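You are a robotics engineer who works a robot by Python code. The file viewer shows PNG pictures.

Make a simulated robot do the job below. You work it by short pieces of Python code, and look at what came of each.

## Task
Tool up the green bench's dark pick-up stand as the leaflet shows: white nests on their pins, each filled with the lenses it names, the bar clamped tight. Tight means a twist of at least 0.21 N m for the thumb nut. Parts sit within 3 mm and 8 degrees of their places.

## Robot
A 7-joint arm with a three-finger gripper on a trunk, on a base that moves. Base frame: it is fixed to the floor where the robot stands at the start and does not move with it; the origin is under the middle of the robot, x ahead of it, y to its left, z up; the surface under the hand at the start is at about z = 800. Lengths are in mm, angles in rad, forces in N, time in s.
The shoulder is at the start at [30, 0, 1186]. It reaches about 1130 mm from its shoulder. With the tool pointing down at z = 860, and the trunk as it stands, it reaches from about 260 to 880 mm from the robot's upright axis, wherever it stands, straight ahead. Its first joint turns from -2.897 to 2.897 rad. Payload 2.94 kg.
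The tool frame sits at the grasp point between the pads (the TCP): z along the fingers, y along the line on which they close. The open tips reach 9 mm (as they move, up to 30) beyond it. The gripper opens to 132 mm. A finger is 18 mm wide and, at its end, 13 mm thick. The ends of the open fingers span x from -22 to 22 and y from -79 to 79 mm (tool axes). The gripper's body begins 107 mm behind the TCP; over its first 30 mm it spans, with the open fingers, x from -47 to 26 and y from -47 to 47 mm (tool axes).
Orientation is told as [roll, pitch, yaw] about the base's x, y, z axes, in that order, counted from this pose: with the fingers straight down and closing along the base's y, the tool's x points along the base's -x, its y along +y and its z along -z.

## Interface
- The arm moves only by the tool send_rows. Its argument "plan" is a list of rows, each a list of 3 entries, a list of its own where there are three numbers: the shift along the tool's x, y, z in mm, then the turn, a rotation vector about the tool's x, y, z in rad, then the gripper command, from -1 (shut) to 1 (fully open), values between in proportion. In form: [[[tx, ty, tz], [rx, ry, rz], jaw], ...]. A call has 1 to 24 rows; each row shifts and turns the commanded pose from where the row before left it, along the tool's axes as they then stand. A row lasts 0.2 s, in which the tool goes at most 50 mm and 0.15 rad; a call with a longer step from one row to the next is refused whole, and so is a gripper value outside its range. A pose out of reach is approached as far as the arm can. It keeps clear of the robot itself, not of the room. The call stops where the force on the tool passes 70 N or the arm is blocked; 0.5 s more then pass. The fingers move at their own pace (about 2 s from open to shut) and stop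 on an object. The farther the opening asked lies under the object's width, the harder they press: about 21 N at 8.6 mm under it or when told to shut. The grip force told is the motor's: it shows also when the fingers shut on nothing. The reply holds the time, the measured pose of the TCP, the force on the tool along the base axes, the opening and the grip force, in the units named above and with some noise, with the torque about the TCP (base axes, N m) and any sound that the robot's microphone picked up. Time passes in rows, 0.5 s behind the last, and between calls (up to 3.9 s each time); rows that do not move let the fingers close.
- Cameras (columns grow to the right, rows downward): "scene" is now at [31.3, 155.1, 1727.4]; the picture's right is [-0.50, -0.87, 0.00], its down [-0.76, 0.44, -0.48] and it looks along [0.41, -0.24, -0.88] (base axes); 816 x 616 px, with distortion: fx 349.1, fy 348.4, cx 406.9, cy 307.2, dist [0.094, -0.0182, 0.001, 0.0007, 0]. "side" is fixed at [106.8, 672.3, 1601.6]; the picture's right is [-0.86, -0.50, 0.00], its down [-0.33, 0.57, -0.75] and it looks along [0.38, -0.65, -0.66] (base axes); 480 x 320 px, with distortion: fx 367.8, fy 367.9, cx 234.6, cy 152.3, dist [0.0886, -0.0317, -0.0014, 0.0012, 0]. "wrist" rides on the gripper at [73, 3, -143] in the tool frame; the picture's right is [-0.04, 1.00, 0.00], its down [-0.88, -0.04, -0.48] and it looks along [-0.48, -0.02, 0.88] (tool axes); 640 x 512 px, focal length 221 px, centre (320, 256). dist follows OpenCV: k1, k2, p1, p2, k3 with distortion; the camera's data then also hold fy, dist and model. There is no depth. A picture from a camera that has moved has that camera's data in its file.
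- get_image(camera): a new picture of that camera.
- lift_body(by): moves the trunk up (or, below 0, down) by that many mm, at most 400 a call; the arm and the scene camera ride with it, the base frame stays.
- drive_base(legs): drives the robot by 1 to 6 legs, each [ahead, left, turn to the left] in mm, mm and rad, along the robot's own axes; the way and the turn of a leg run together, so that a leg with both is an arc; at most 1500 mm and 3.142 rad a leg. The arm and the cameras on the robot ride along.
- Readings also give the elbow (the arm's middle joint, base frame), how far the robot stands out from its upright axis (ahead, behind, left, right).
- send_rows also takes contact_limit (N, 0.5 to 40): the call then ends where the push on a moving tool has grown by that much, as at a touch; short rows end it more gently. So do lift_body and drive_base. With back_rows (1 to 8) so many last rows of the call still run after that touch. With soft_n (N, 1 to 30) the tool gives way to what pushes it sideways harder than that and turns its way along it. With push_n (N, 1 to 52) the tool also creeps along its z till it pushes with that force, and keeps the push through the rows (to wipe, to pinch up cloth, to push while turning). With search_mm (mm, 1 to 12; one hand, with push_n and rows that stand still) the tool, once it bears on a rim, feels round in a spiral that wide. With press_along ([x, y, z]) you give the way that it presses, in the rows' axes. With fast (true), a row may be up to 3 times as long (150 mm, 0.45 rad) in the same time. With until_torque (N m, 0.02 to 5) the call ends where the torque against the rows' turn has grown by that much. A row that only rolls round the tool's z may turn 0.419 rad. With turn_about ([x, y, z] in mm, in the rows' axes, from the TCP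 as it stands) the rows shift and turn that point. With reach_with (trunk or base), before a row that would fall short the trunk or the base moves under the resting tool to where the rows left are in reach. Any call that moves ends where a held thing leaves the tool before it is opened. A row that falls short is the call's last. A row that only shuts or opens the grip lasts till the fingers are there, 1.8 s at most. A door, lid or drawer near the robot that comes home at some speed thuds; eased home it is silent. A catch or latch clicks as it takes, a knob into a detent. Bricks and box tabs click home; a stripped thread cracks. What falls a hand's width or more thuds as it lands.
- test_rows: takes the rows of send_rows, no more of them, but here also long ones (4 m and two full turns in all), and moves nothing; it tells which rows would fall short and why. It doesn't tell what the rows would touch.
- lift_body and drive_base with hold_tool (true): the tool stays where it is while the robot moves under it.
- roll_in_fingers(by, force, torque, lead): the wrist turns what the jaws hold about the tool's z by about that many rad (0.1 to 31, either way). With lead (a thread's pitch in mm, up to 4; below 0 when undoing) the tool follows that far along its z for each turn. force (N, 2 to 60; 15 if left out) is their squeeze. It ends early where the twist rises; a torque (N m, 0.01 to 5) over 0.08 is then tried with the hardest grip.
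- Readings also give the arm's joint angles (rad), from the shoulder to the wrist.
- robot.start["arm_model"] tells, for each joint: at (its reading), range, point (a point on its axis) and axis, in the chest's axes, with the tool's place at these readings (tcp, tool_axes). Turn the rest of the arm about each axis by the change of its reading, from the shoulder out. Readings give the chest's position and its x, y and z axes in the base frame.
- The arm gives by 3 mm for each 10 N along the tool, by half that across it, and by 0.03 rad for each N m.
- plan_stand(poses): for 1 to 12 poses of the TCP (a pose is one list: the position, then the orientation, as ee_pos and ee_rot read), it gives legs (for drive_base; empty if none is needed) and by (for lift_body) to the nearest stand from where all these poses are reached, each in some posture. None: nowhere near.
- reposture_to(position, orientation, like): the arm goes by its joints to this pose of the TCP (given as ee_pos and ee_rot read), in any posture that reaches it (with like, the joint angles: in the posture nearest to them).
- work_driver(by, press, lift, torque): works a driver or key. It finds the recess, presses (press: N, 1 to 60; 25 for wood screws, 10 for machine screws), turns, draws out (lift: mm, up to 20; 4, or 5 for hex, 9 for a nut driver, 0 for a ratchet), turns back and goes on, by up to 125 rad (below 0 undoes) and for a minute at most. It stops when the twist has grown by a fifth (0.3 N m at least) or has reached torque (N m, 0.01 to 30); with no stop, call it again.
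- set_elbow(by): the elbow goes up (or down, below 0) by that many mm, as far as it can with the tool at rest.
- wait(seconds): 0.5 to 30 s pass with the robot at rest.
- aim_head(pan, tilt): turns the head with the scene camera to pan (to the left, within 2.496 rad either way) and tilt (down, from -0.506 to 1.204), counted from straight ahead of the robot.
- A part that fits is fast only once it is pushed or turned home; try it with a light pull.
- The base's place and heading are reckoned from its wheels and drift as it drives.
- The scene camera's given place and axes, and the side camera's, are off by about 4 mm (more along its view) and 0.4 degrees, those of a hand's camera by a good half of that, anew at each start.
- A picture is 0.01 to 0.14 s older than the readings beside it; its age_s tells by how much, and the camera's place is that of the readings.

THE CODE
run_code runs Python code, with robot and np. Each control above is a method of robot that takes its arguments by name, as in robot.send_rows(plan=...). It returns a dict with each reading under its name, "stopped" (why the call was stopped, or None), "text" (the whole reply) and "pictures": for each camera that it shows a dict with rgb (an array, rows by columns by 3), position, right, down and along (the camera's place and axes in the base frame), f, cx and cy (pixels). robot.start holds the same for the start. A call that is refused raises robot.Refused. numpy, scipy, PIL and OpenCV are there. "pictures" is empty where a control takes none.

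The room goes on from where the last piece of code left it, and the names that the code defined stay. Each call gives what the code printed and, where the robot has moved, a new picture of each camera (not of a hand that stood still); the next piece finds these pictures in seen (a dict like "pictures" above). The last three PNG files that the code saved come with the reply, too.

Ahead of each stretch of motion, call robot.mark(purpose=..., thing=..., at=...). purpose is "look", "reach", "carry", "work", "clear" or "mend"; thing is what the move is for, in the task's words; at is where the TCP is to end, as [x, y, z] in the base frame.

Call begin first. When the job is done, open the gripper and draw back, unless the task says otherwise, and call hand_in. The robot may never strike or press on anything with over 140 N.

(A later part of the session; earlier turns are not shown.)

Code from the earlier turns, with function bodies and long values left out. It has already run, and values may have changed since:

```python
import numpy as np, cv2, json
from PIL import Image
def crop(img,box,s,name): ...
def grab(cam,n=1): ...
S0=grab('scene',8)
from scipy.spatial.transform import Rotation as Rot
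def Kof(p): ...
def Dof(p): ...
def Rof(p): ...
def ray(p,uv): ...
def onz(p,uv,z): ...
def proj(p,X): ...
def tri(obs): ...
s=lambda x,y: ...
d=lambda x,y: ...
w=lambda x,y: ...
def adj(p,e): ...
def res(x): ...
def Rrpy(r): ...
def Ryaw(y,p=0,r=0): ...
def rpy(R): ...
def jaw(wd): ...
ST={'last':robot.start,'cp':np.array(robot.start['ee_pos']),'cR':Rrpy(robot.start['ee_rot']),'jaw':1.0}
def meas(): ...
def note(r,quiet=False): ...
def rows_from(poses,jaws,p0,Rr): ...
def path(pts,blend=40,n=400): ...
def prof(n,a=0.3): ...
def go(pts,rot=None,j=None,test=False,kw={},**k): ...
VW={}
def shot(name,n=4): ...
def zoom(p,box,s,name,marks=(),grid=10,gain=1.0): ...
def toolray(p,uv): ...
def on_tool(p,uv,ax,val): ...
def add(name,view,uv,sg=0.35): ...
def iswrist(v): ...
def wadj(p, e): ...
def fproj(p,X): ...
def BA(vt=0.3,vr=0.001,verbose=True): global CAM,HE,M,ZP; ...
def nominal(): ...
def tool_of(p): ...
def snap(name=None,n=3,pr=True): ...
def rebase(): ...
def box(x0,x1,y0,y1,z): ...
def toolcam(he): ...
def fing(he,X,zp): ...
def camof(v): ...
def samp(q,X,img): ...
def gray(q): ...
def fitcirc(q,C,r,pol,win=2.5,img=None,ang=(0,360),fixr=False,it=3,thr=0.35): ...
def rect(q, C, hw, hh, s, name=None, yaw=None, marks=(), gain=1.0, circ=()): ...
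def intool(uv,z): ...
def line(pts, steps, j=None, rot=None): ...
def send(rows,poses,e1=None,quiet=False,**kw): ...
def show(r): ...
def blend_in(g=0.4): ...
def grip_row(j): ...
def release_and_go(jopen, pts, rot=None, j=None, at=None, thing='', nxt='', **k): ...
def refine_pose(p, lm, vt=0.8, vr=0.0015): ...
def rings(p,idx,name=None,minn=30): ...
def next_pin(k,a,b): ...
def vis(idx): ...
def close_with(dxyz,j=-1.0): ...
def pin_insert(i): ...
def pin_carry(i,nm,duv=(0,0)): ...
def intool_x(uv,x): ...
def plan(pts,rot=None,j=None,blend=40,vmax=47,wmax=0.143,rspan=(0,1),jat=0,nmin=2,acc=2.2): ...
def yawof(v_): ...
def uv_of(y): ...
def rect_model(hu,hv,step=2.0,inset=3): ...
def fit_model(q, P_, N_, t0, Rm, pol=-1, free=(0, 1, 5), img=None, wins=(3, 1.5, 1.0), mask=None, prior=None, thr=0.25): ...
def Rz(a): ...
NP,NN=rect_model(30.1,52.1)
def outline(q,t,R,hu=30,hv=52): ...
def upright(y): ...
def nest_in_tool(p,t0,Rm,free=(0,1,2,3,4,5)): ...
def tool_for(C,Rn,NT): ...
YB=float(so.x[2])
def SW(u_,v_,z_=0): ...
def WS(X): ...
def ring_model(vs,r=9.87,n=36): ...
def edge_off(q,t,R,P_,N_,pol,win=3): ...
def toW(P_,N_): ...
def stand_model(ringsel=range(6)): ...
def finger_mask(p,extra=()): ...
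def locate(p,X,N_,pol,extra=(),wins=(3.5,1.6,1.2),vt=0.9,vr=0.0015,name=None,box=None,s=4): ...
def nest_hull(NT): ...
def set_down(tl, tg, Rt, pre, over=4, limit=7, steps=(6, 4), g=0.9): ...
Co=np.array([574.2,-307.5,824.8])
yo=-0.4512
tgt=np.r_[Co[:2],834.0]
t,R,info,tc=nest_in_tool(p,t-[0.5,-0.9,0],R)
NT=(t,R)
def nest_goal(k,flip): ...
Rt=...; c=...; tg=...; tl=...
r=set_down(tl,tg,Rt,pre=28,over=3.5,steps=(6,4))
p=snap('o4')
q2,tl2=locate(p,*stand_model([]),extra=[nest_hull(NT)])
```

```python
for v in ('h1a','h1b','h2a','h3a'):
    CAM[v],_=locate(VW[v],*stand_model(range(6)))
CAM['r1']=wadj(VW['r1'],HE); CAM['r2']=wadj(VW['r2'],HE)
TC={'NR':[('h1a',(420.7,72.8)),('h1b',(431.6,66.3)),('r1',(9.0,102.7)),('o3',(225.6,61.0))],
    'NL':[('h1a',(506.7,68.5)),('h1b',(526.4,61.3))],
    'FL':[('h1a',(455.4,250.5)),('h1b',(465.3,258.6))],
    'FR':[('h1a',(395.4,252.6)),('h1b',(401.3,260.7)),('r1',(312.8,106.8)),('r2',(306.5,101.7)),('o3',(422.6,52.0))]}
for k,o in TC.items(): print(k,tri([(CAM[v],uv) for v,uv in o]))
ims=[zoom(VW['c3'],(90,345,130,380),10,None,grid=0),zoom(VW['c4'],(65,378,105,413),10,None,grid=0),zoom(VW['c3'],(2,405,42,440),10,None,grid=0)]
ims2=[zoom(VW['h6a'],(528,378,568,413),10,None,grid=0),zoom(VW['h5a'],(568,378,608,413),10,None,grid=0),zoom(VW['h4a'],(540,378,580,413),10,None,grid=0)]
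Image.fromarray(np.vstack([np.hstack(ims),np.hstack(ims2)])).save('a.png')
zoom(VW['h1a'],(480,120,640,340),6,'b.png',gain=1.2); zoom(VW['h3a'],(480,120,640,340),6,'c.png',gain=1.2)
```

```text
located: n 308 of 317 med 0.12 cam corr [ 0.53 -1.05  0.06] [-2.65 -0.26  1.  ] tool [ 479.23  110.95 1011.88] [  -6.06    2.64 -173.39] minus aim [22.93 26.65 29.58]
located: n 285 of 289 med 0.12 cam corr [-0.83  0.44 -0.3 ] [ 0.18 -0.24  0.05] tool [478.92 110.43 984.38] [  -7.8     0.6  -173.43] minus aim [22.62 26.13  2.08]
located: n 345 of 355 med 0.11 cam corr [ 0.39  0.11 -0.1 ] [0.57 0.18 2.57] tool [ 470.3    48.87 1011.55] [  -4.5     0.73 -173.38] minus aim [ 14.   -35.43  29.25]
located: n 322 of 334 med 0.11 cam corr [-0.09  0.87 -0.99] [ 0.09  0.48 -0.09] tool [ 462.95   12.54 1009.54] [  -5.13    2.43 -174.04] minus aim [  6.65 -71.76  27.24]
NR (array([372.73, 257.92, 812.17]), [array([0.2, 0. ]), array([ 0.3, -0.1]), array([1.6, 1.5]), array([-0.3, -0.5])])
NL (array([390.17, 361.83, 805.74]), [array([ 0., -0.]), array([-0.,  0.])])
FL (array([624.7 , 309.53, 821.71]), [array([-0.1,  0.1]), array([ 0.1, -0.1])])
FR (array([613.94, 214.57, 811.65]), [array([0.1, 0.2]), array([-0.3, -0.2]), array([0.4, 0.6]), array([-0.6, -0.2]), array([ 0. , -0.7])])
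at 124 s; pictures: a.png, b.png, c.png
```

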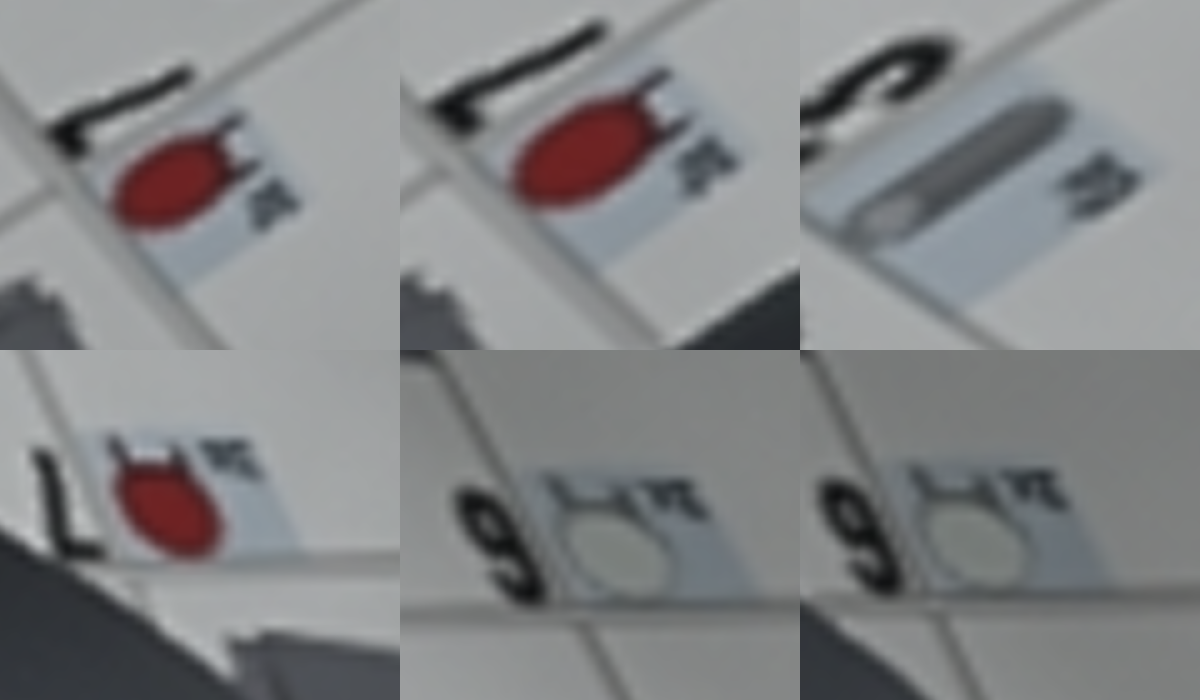

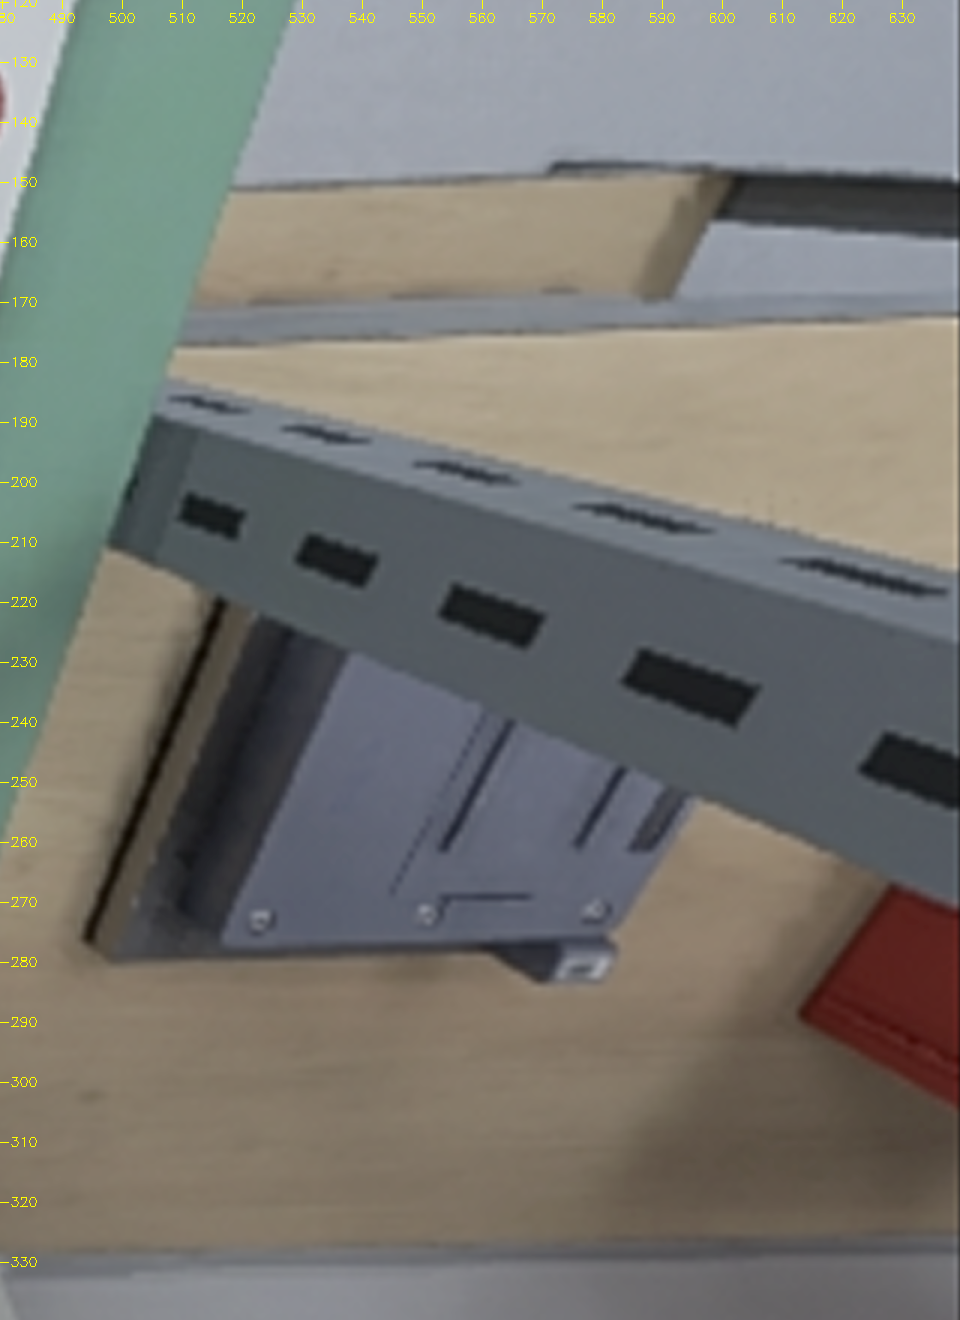

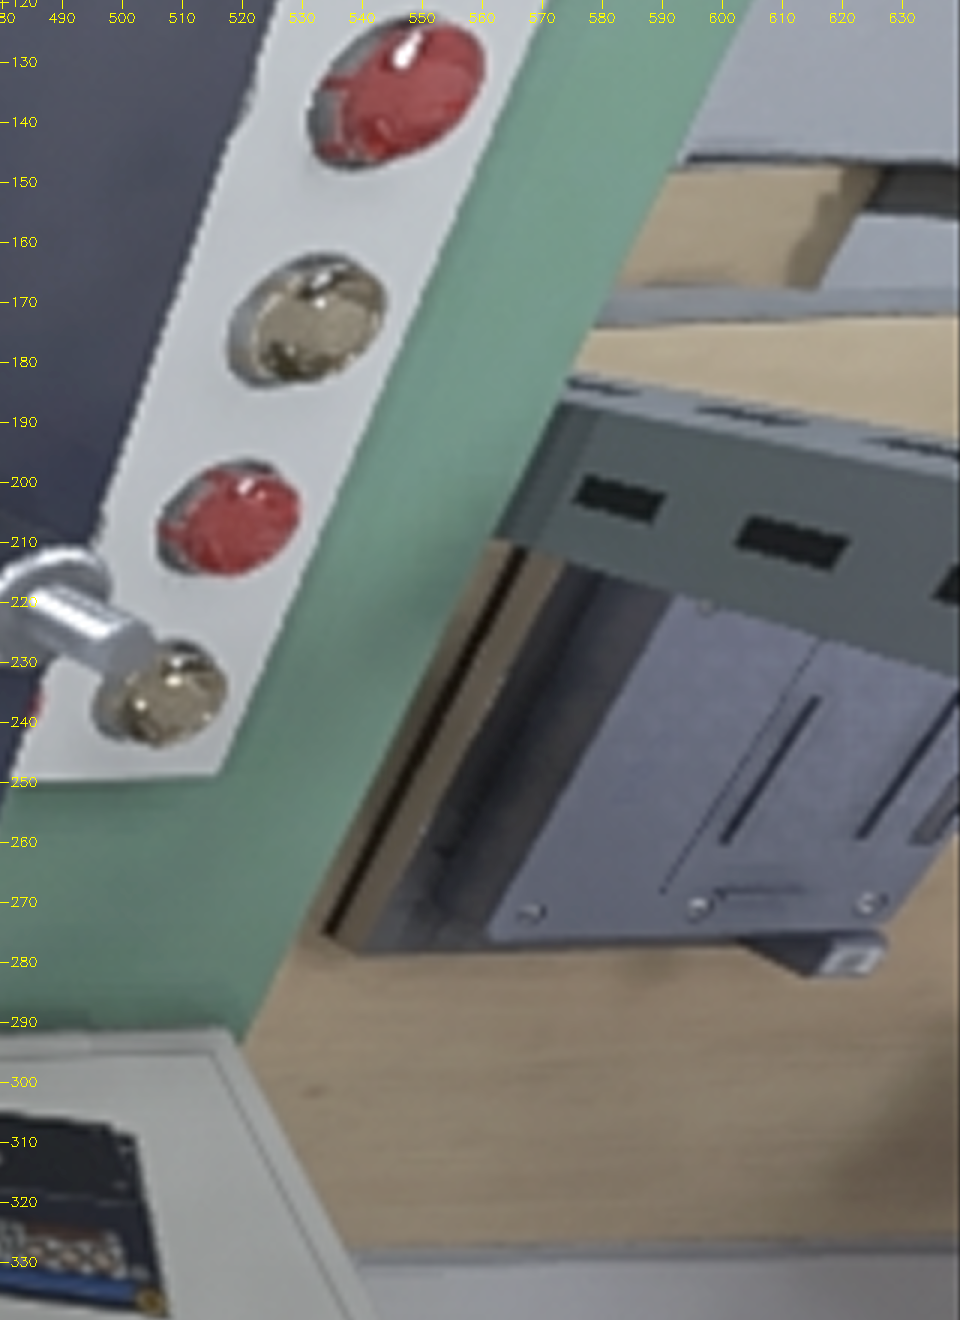

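```python
print('slots',tri([(CAM['h1a'],(514.8,205.6)),(CAM['h3a'],(582.8,202.7))]),tri([(CAM['h1a'],(535.8,213)),(CAM['h3a'],(611.6,210))]))
zt_=811.8
cs={k:onz(CAM['h1a'],o[0][1],zt_) for k,o in TC.items()}; print({k:WS(v_).round(1) for k,v_ in cs.items()})
Ct=np.mean(list(cs.values()),0); yt=yawof(cs['NL']-cs['NR']+cs['FL']-cs['FR']); hu=np.linalg.norm(cs['FR']-cs['NR'])/2; hv=np.linalg.norm(cs['NL']-cs['NR'])/2; print(Ct,yt,hu,hv)
TP,TN=rect_model(hu,hv,3)
for v in('h1a','h1b','h2a'):
    t,R,info=fit_model(CAM[v],TP,TN,Ct,Rz(yt),wins=(2,1.5,1.2)); print(v,t,Rot.from_matrix(R).as_rotvec()[2],info)
# red lens rim from several views
def redness(q): f=q['flt']; return f[...,0]-(f[...,1]+f[...,2])/2
for zz in (814,816,818,820,822):
    out=[]
    for v,uv in (('r2',(252,33)),('r1',(275,58.5)),('h1b',(421.8,245.6)),('o3',(405,21))):
        q=CAM[v]; C,r_,n=fitcirc(q,onz(q,uv,zz),13,-1,img=redness(q)); out.append('%s %s r%.1f n%d'%(v,C[:2].round(1),r_,n))
    print(zz,out)
for v,uv in (('r2',(77,37)),('r1',(148.5,60.5)),('h1b',(433.5,181)),('o3',(322,26))):
    q=CAM[v]; print('empty pocket',v,fitcirc(q,onz(q,uv,zt_),14.5,1))
zoom(S0,(0,0,260,420),3,'a.png',grid=20)
```

```text
slots (array([569.7 , 399.59, 811.12]), [array([-0. ,  0.1]), array([ 0. , -0.1])]) (array([569.75, 399.9 , 848.91]), [array([-0. ,  0.1]), array([ 0. , -0.1])])
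{'NR': array([-131.5,  263.9, -137.9]), 'NL': array([-131.4,  365.4, -137.9]), 'FL': array([ 112.7,  365.8, -137.9]), 'FR': array([ 113.3,  263.6, -137.9])}
[501.91 286.26 811.8 ] -0.17522547924111703 122.38547898889794 50.782817047787645
h1a [501.97 285.83 811.8 ] -0.17666066942587613 (224, 224, 0.13)
h1b [501.99 285.91 811.8 ] -0.17675778381719415 (224, 224, 0.15)
h2a [502.21 286.2  811.8 ] -0.17601471323545456 (147, 224, 0.13)
814 ['r2 [591.7 247.5] r13.5 n56', 'r1 [591.2 247.8] r13.4 n68', 'h1b [594.1 246.8] r13.8 n48', 'o3 [593.6 246.8] r13.4 n67']
816 ['r2 [592.1 246.9] r13.3 n56', 'r1 [591.5 247.3] r13.3 n68', 'h1b [593. 246.] r13.7 n48', 'o3 [592.9 246.3] r13.3 n67']
818 ['r2 [592.4 246.2] r13.1 n56', 'r1 [591.7 246.8] r13.2 n68', 'h1b [591.8 245.2] r13.6 n45', 'o3 [592.2 245.7] r13.2 n67']
820 ['r2 [592.7 245.6] r13.0 n56', 'r1 [592.  246.3] r13.0 n68', 'h1b [590.3 244.5] r13.3 n48', 'o3 [591.5 245.2] r13.1 n66']
822 ['r2 [593.1 244.9] r12.8 n56', 'r1 [592.2 245.7] r12.9 n68', 'h1b [589.3 243.8] r13.4 n40', 'o3 [590.9 244.7] r13.1 n68']
empty pocket r2 (array([497.87, 262.86, 811.8 ]), np.float64(15.69096509306785), 44)
empty pocket r1 (array([497.82, 263.21, 811.8 ]), np.float64(14.826509687335921), 67)
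empty pocket h1b (array([497.47, 262.09, 811.8 ]), np.float64(15.244411119022587), 47)
empty pocket o3 (array([497.47, 262.11, 811.8 ]), np.float64(14.976009234521612), 57)
at 124 s; pictures: a.png
```

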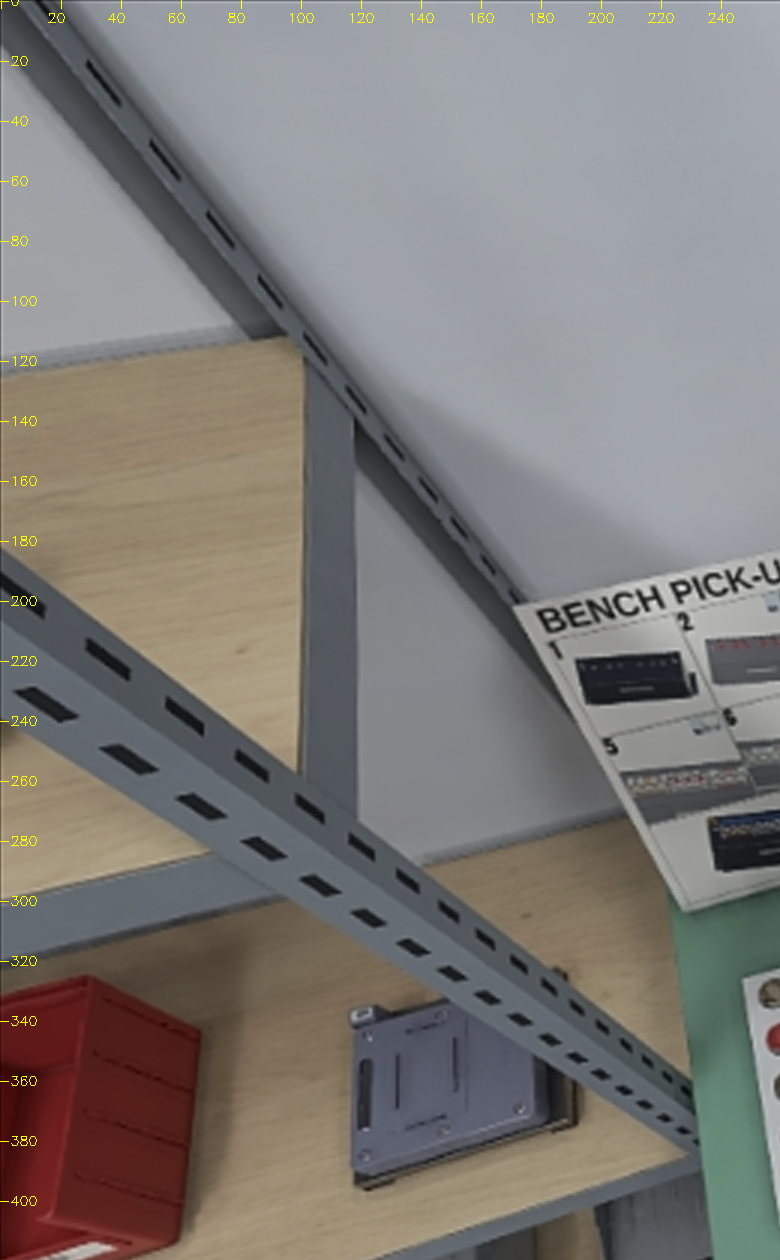

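```python
Ct=np.array([502.0,286.0,811.8]); yt=-0.1766; Ut,Vt=uv_of(yt)
def lenspos(row,col): return Ct+(row-2)*48.1*Ut+(col-0.5)*48.1*Vt   # row 0 nearest, col 0 next to the stand
print(lenspos(2,0),lenspos(4,0))
TX,TNW=Ct+TP@Rz(yt).T,TN@Rz(yt).T; TRAY=(TX,TNW,-np.ones(len(TX)))
ST['cp'][:2]=0.5*(ST['cp'][:2]+tl2[0][:2]); ST['yaw']=rpy(ST['cR'])[2]
YL=YB-np.pi/2
c=ST['cp'].copy(); L=lenspos(0,0)
release_and_go(jaw(76),[np.r_[c[:2],1034],np.r_[L[:2],1034],np.r_[L[:2],862]],upright(YL),jaw(35),at=np.r_[L[:2],842],thing='amber nest',nxt='first amber lens',blend=[16,55],rspan=(0.1,0.7),jat=0.2)
p=snap('a1'); q2,tl=locate(p,*TRAY,name='b.png',box=(150,60,640,330),s=2.5); CAM['a1']=q2
def circ3(q,C,r): th=np.linspace(0,2*np.pi,48); return fproj(q,np.array(C)+r*np.c_[np.cos(th),np.sin(th),0*th])
zoom(p,(270,150,410,280),9,'a.png',marks=[circ3(q2,L+[0,0,6.2],13.25)],gain=1.1)
```

```text
[497.77 262.32 811.8 ] [592.48 245.42 811.8 ]
t 125.2 pos [456.9, 83.9, 982.3] rot [0.008, -0.009, -1.744] F [-0.1, 0.1, -0.7] T [0.03, -0.03, 0.0] w 75.5 ff 0.0 
   > mean force: [-0.76, 0.43, 0.01]
t 127.9 pos [405.6, 278.4, 860.9] rot [0.005, 0.0, -1.751] F [-0.4, 0.1, -0.5] T [-0.03, 0.03, -0.01] w 35.6 ff 0.1 
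tool [404.2  279.16 861.76] rpy mrad [    2.68     2.52 -1750.63] | aim off [ 1.13 -0.07 -0.24] [-0.16  2.52 -3.84]
located: n 182 of 182 med 0.12 cam corr [ 0.65 -1.52 -0.83] [-0.05 -2.67  0.75] tool [405.28 277.62 860.9 ] [    5.32     2.95 -1749.87] minus aim [ 2.21 -1.6  -1.1 ]
at 128 s; pictures: scene, wrist, side, b.png, a.png
```

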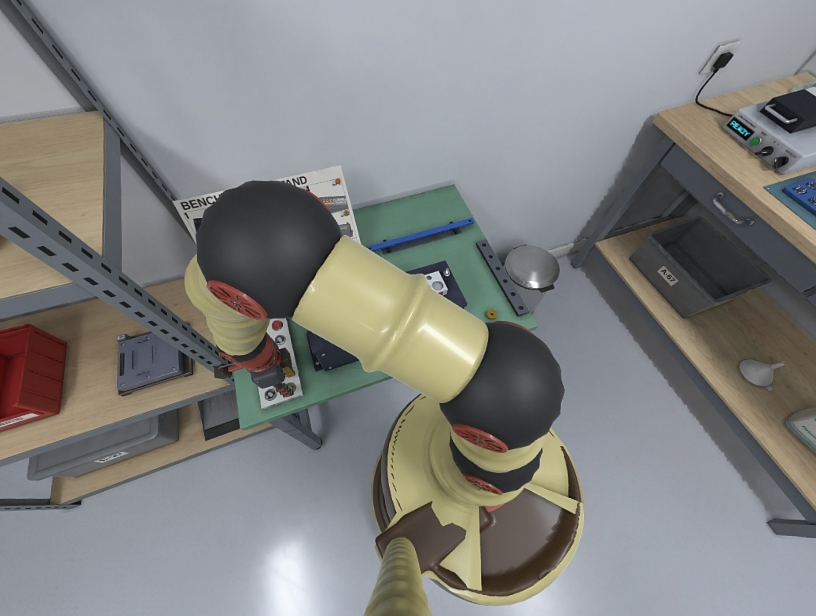

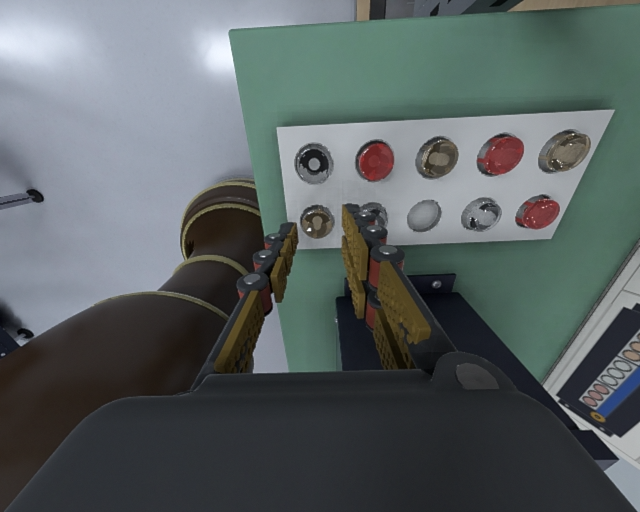

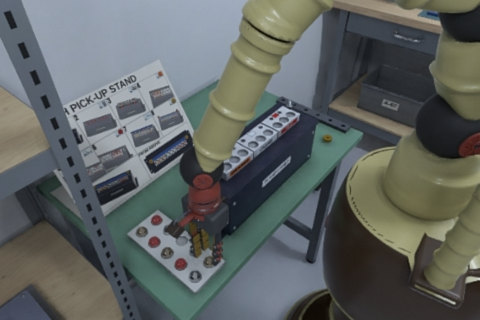

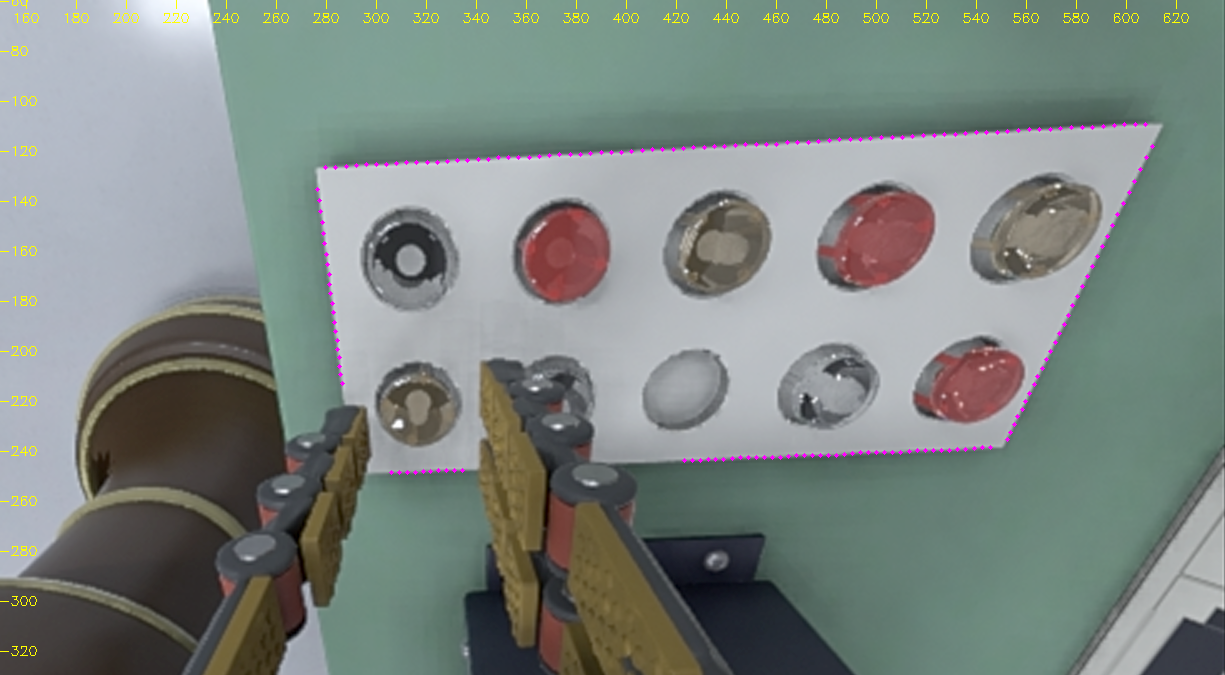

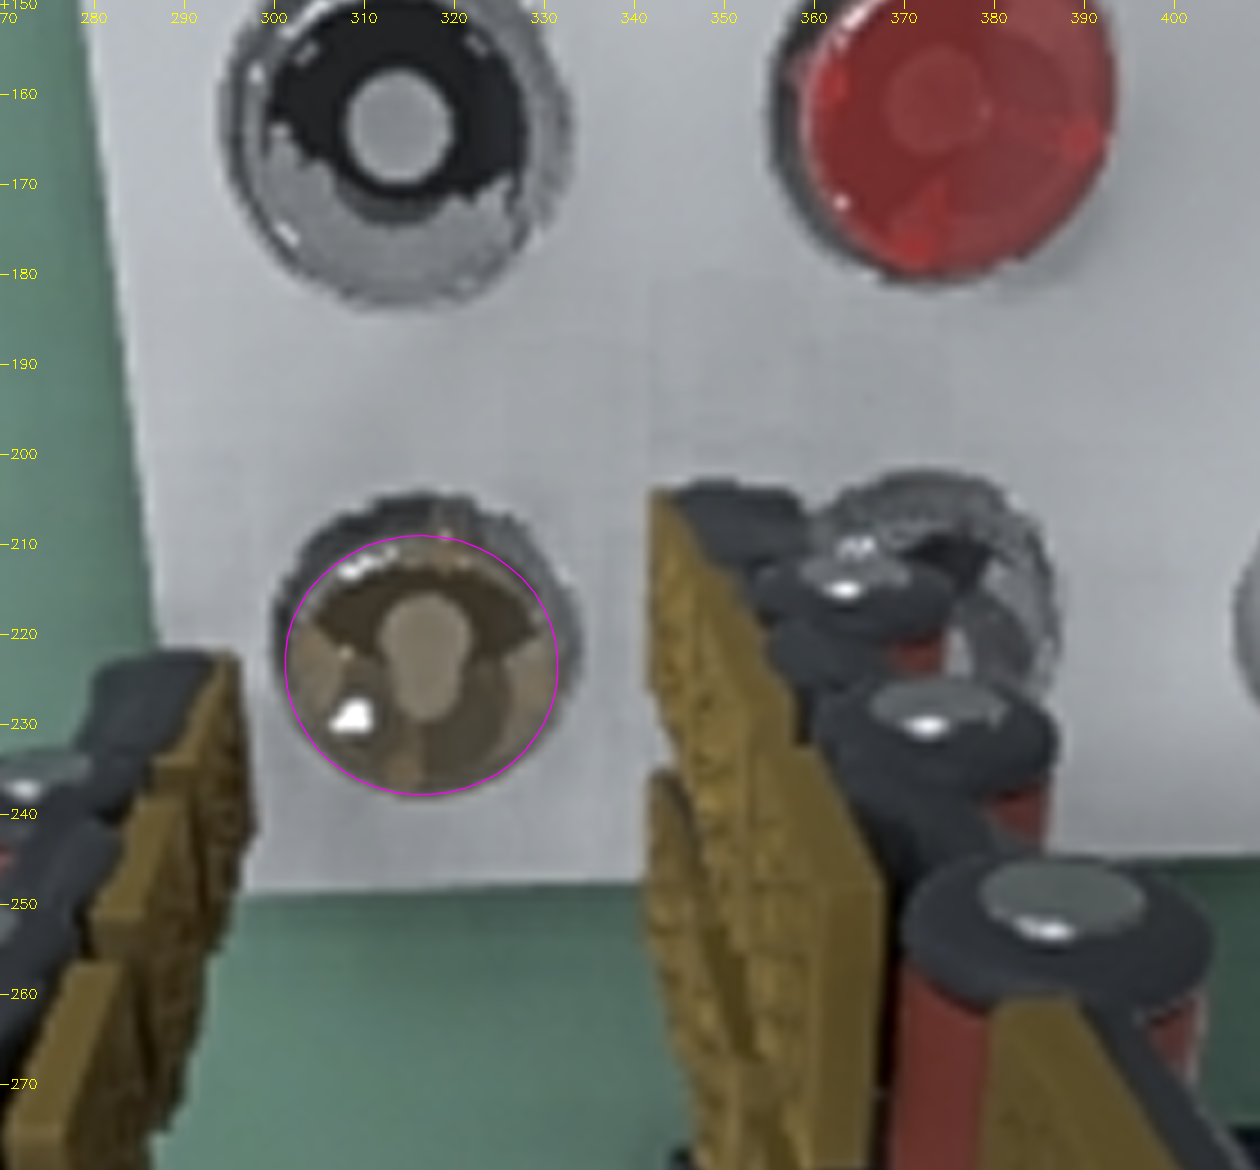

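```python
ST['cp']=0.9*tl[0]+0.1*ST['cp']
Rc=Ryaw(YL)@tl[1].T@ST['cR']
robot.mark(purpose='reach',thing='first amber lens',at=np.r_[L[:2],841].tolist())
rows,poses=line([np.r_[L[:2],848],np.r_[L[:2],833]],[4.5,2],rot=rpy(Rc))
r=send(rows,poses,contact_limit=3.5)
p=snap('a2'); q2,tl=locate(p,*TRAY); CAM['a2']=q2
print('tips reach',tl[0][2]-Ct[2],'lens in tool',tl[1].T@(L+[0,0,6.2]-tl[0]))
zoom(p,(270,185,380,275),11,'a.png',marks=[circ3(q2,L+[0,0,6.2],13.25)],gain=1.1)
D=grab('side',4); zoom(D,(170,215,250,295),12,'b.png',gain=1.3)
```

```text
t 130.1 pos [401.0, 280.0, 841.8] rot [0.004, 0.002, -1.752] F [0.1, -0.1, -0.1] T [-0.02, 0.03, 0.02] w 35.6 ff 0.1 STOP
   > stopped in row 9: the force on the tool changed by as much as was asked; the commanded pose now lies on the row's line, as far along as the tool got
tool [401.28 281.35 840.27] rpy mrad [    4.03     1.64 -1750.45] | aim off [-1.79  2.12 -1.53] [ 6.51  4.57 -5.76]
located: n 172 of 172 med 0.12 cam corr [ 0.44 -1.83  1.26] [ 0.51 -1.62  0.32] tool [401.97 279.58 841.47] [    5.53     2.43 -1750.12] minus aim [-1.1   0.35 -0.33]
tips reach 29.67450307584977 lens in tool [-0.21  1.02 23.48]
at 130 s; pictures: scene, wrist, side, a.png, b.png
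```

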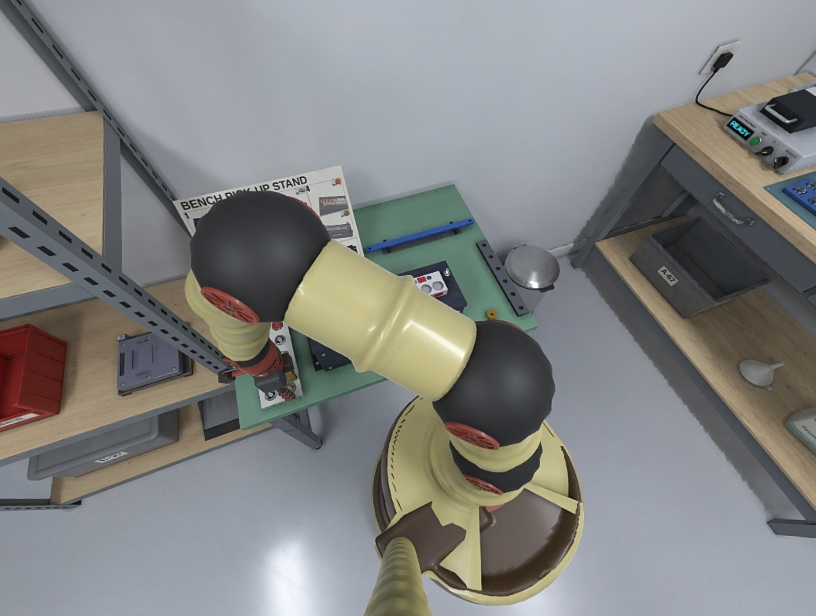

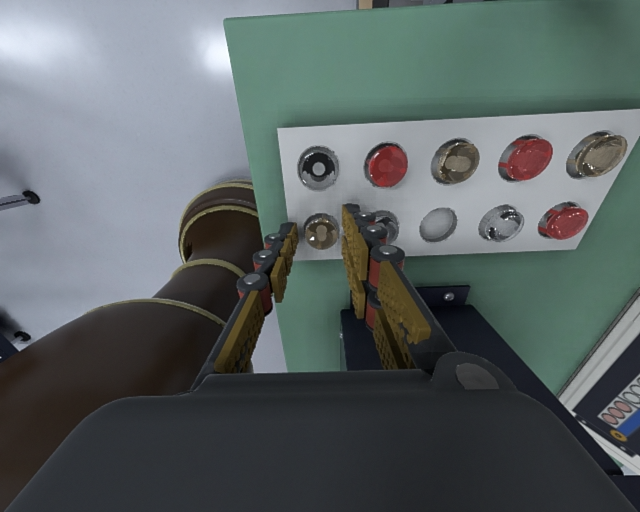

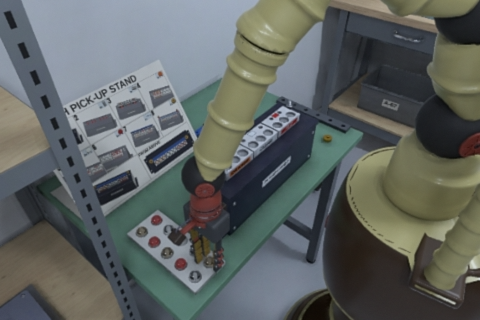

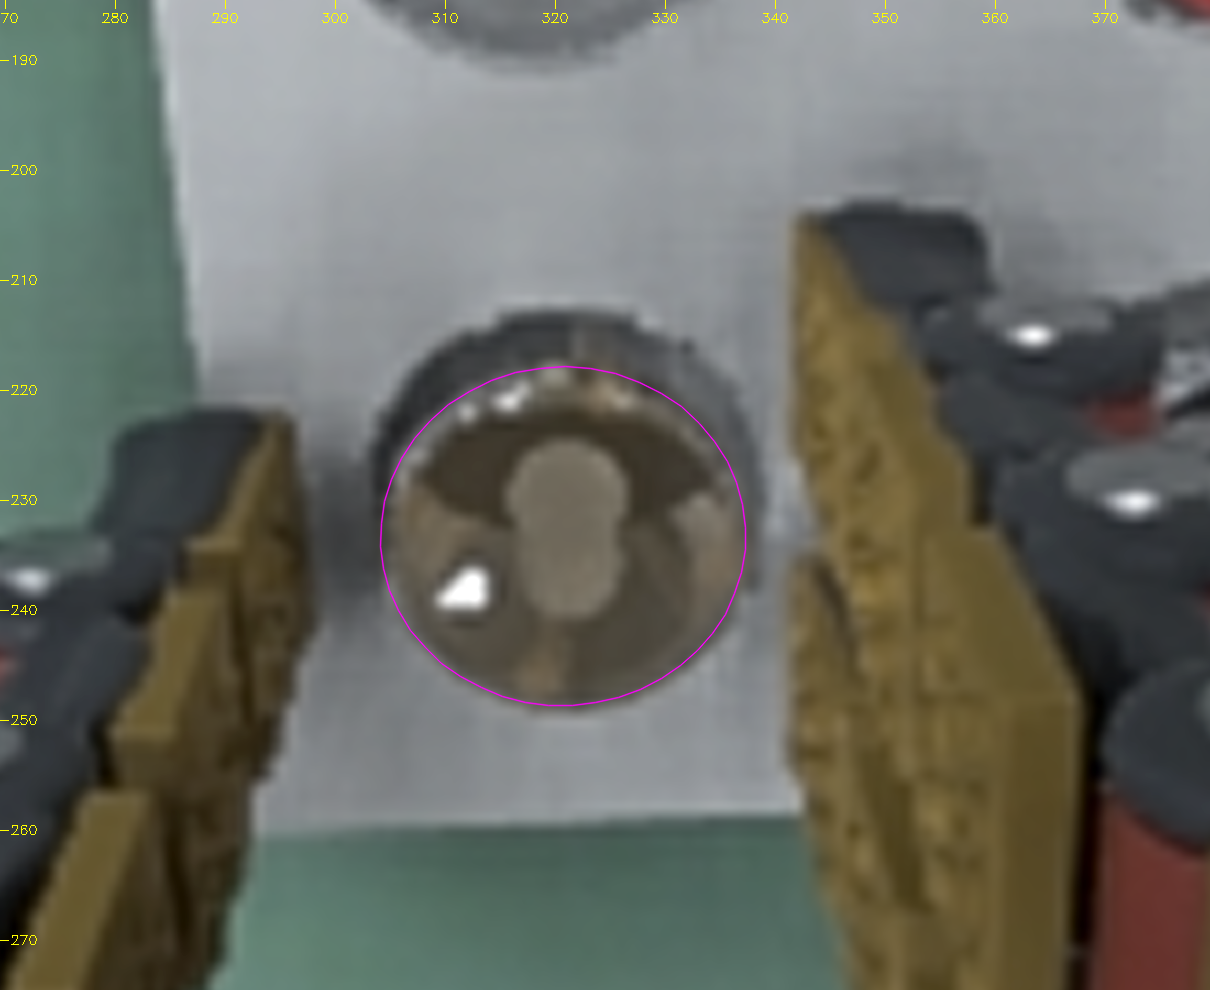

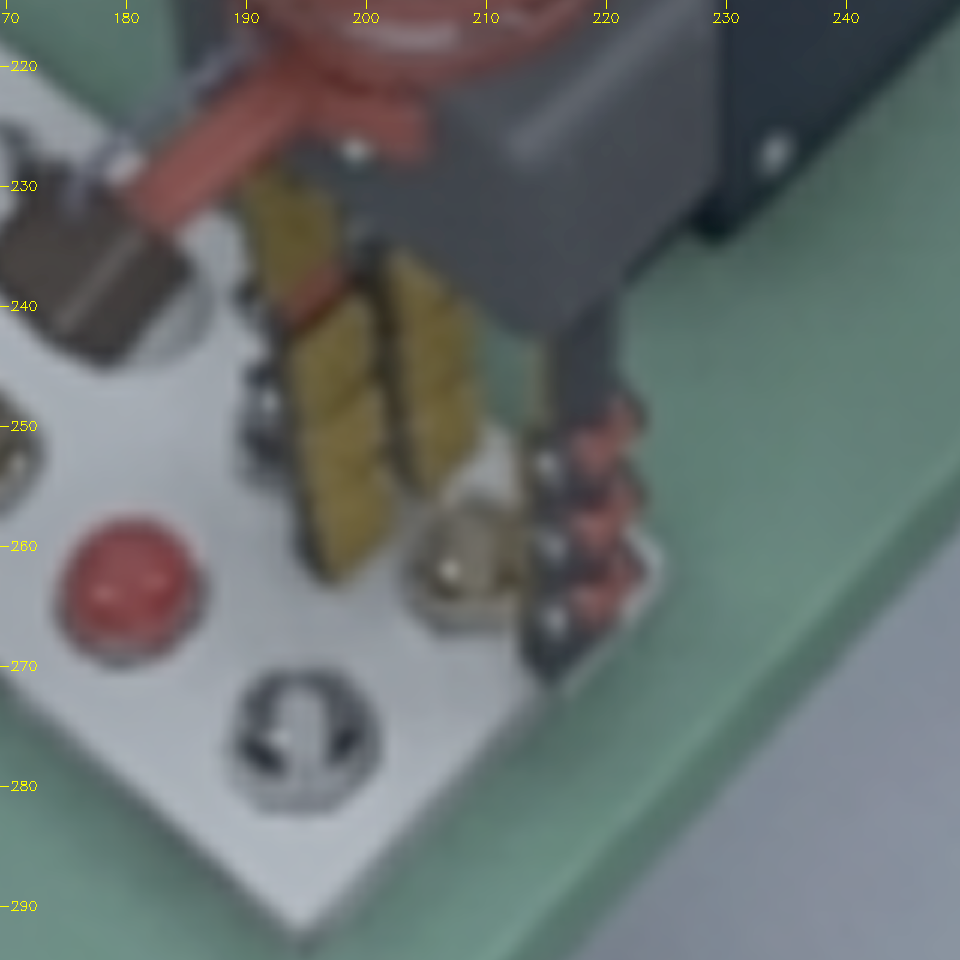

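```python
ST['cp']=0.5*(ST['cp']+tl[0])
r=close_with(ST['cR']@np.array([0,0.5,-0.4]),jaw(20))
p=snap('a3'); q2,tl=locate(p,*TRAY); CAM['a3']=q2
print('lens in tool',tl[1].T@(L+[0,0,6.2]-tl[0]))
zoom(p,(270,185,380,275),11,'a.png',marks=[circ3(q2,L+[0,0,6.2],13.25)],gain=1.1)
```

```text
t 131.1 pos [401.4, 280.0, 842.1] rot [0.004, 0.0, -1.752] F [0.2, -0.3, 0.3] T [-0.03, 0.02, -0.01] w 24.9 ff 9.3 
tool [401.62 281.36 840.61] rpy mrad [    3.21     0.45 -1750.49] | aim off [-1.39  2.04 -1.43] [ 5.7   3.37 -5.81]
located: n 171 of 171 med 0.13 cam corr [ 0.3  -1.79  1.19] [ 0.25 -2.15  0.45] tool [402.25 279.6  841.75] [    5.29     1.08 -1750.04] minus aim [-0.76  0.28 -0.29]
lens in tool [-0.24  0.74 23.75]
at 131 s; pictures: scene, wrist, side, a.png
```

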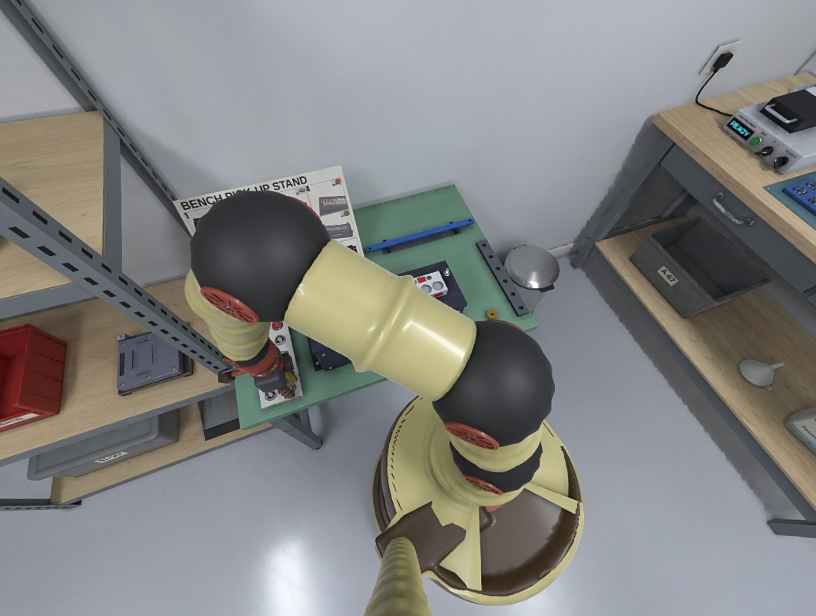

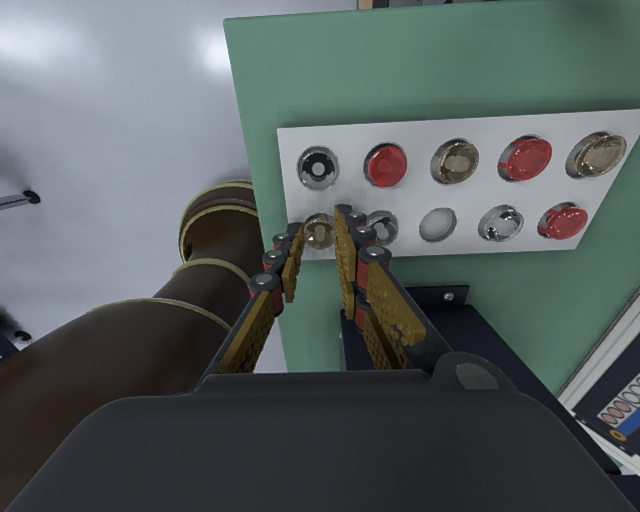

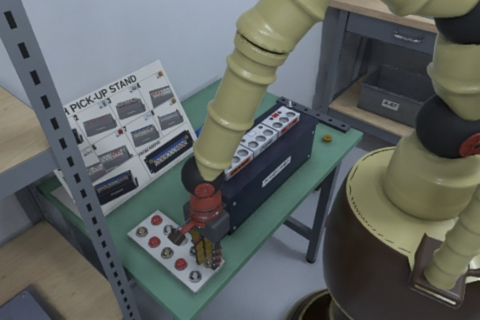

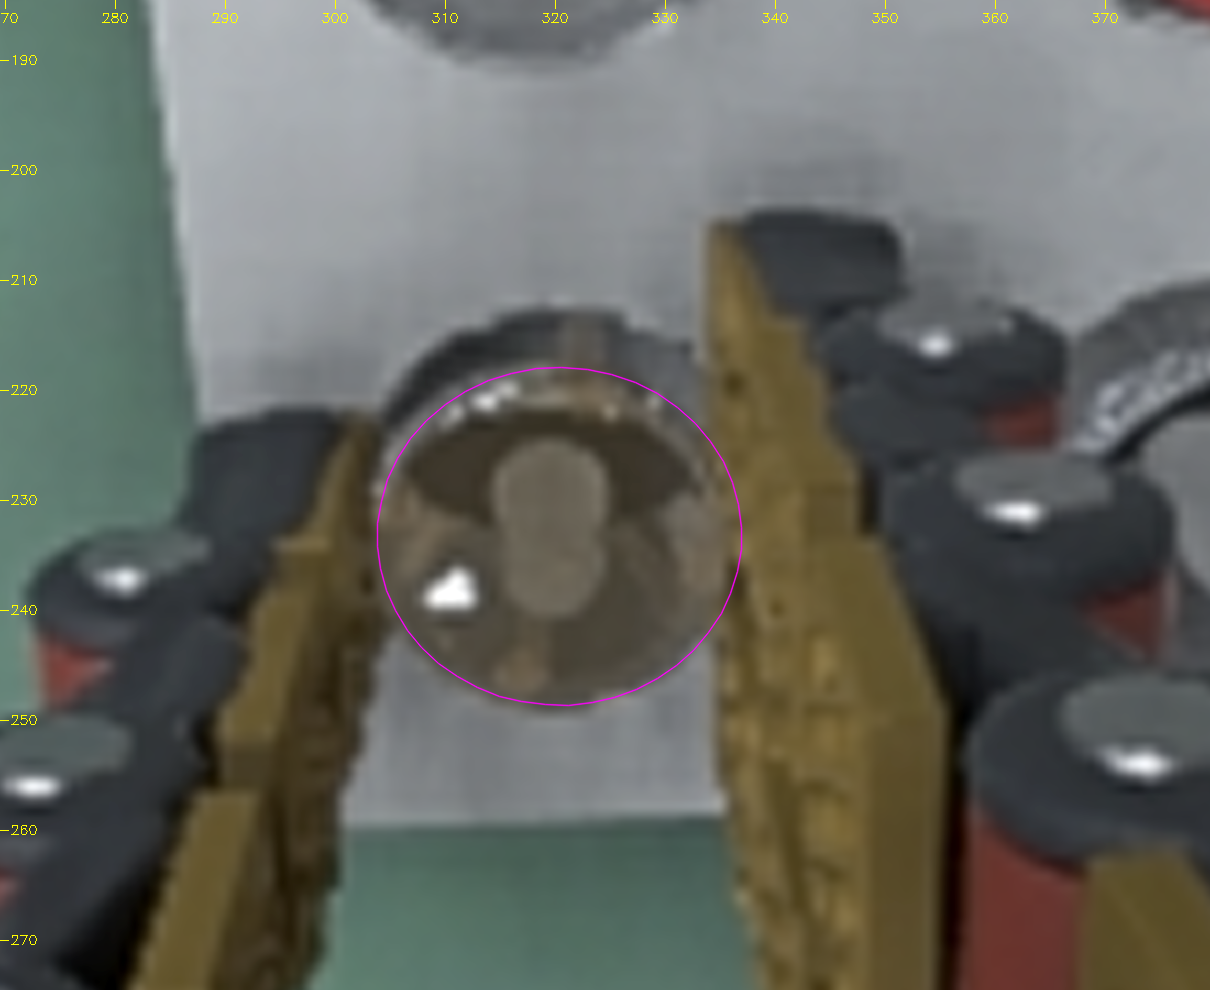

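```python
LT=np.array([-0.4,0.25,23.7])
def pocket(k,j): return SW(-28.9,k*108+j*32.4,24)
def nests_model(ks=(-1,0,1),poses=None):
    Xs=[];Ns=[]
    for k in ks:
        t,R=(SW(-18.2,k*108,24),Rz(YB)) if poses is None else poses[k]
        keep=np.abs(NN[:,0])>0.5
        if k==1: keep|=NN[:,1]>0.5
        if k==-1: keep|=NN[:,1]<-0.5
        Xs.append(t+NP[keep]@R.T); Ns.append(NN[keep]@R.T)
    X=np.vstack(Xs); return X,np.vstack(Ns),-np.ones(len(X))
def cat(*ms): return tuple(np.concatenate(a) for a in zip(*ms))
def lens_hull(): th=np.linspace(0,2*np.pi,16); return np.vstack([fproj(toolcam(HE),np.c_[14*np.cos(th),14*np.sin(th),0*th+z_]) for z_ in(20,42)])
def lens_carry(k,j,nm,tag,via=None,rspan=(0.1,0.9)):
    c=ST['cp'].copy(); Pk=pocket(k,j); tg=Pk+[0,0,30]
    robot.mark(purpose='carry',thing=nm,at=tg.tolist())
    pts=[np.r_[c[:2],1046],np.r_[Pk[:2],1046],np.r_[Pk[:2],1026]]
    go(pts,upright(YL),None,blend=[75,20],rspan=rspan,acc=2.6)
    p=snap(tag); q2,tl=locate(p,*stand_model([]),extra=[lens_hull()]); CAM[tag]=q2
    return p,q2,tl
ST['cp']=0.5*(ST['cp']+tl[0])
p,q2,tl=lens_carry(1,-1,'first amber lens','a4')
NPOSE={}
for k in(1,0):
    t_,R_,info=fit_model(q2,NP,NN,SW(-18.2,k*108,24),Rz(YB),wins=(2,1.5,1.2),mask=lambda uv:~finger_mask(p,[lens_hull()])[uv[:,1].astype(int).clip(0,511),uv[:,0].astype(int).clip(0,639)]); print(k,WS(t_),Rot.from_matrix(R_).as_rotvec()[2]-YB,info); NPOSE[k]=(t_,R_)
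for j in(1,0):
    C,r_,n=fitcirc(q2,pocket(1,j),14.3,1); print('pocket',j,WS(C),r_,n)
zoom(p,(260,100,400,290),7,'a.png',marks=[circ3(toolcam(HE),LT,13.25)]+[circ3(q2,pocket(1,j),14.8) for j in(-1,0,1)],gain=1.1)
```

```text
t 133.9 pos [438.3, 56.1, 1026.4] rot [0.002, -0.001, -1.749] F [0.7, -0.3, 0.1] T [0.02, 0.0, 0.0] w 24.9 ff 9.3 
tool [ 438.41   55.6  1025.37] rpy mrad [    1.24     0.17 -1750.71] | aim off [-2.03  1.23 -0.63] [-1.61  0.17 -3.93]
located: n 112 of 112 med 0.12 cam corr [0.91 0.06 0.67] [-0.12 -0.48  1.41] tool [ 439.49   55.62 1026.03] [    1.73     0.14 -1749.3 ] minus aim [-0.96  1.26  0.03]
1 [-18.26 108.06  24.  ] 0.0016277984291898362 (99, 156, 0.13)
0 [-18.36  -0.42  24.  ] -0.004924158506581622 (46, 156, 0.12)
pocket 1 [-29.32 140.5   24.  ] 13.802490342868207 56
pocket 0 [-29.7 108.2  24. ] 14.156666166507048 45
at 134 s; pictures: scene, wrist, side, a.png
```

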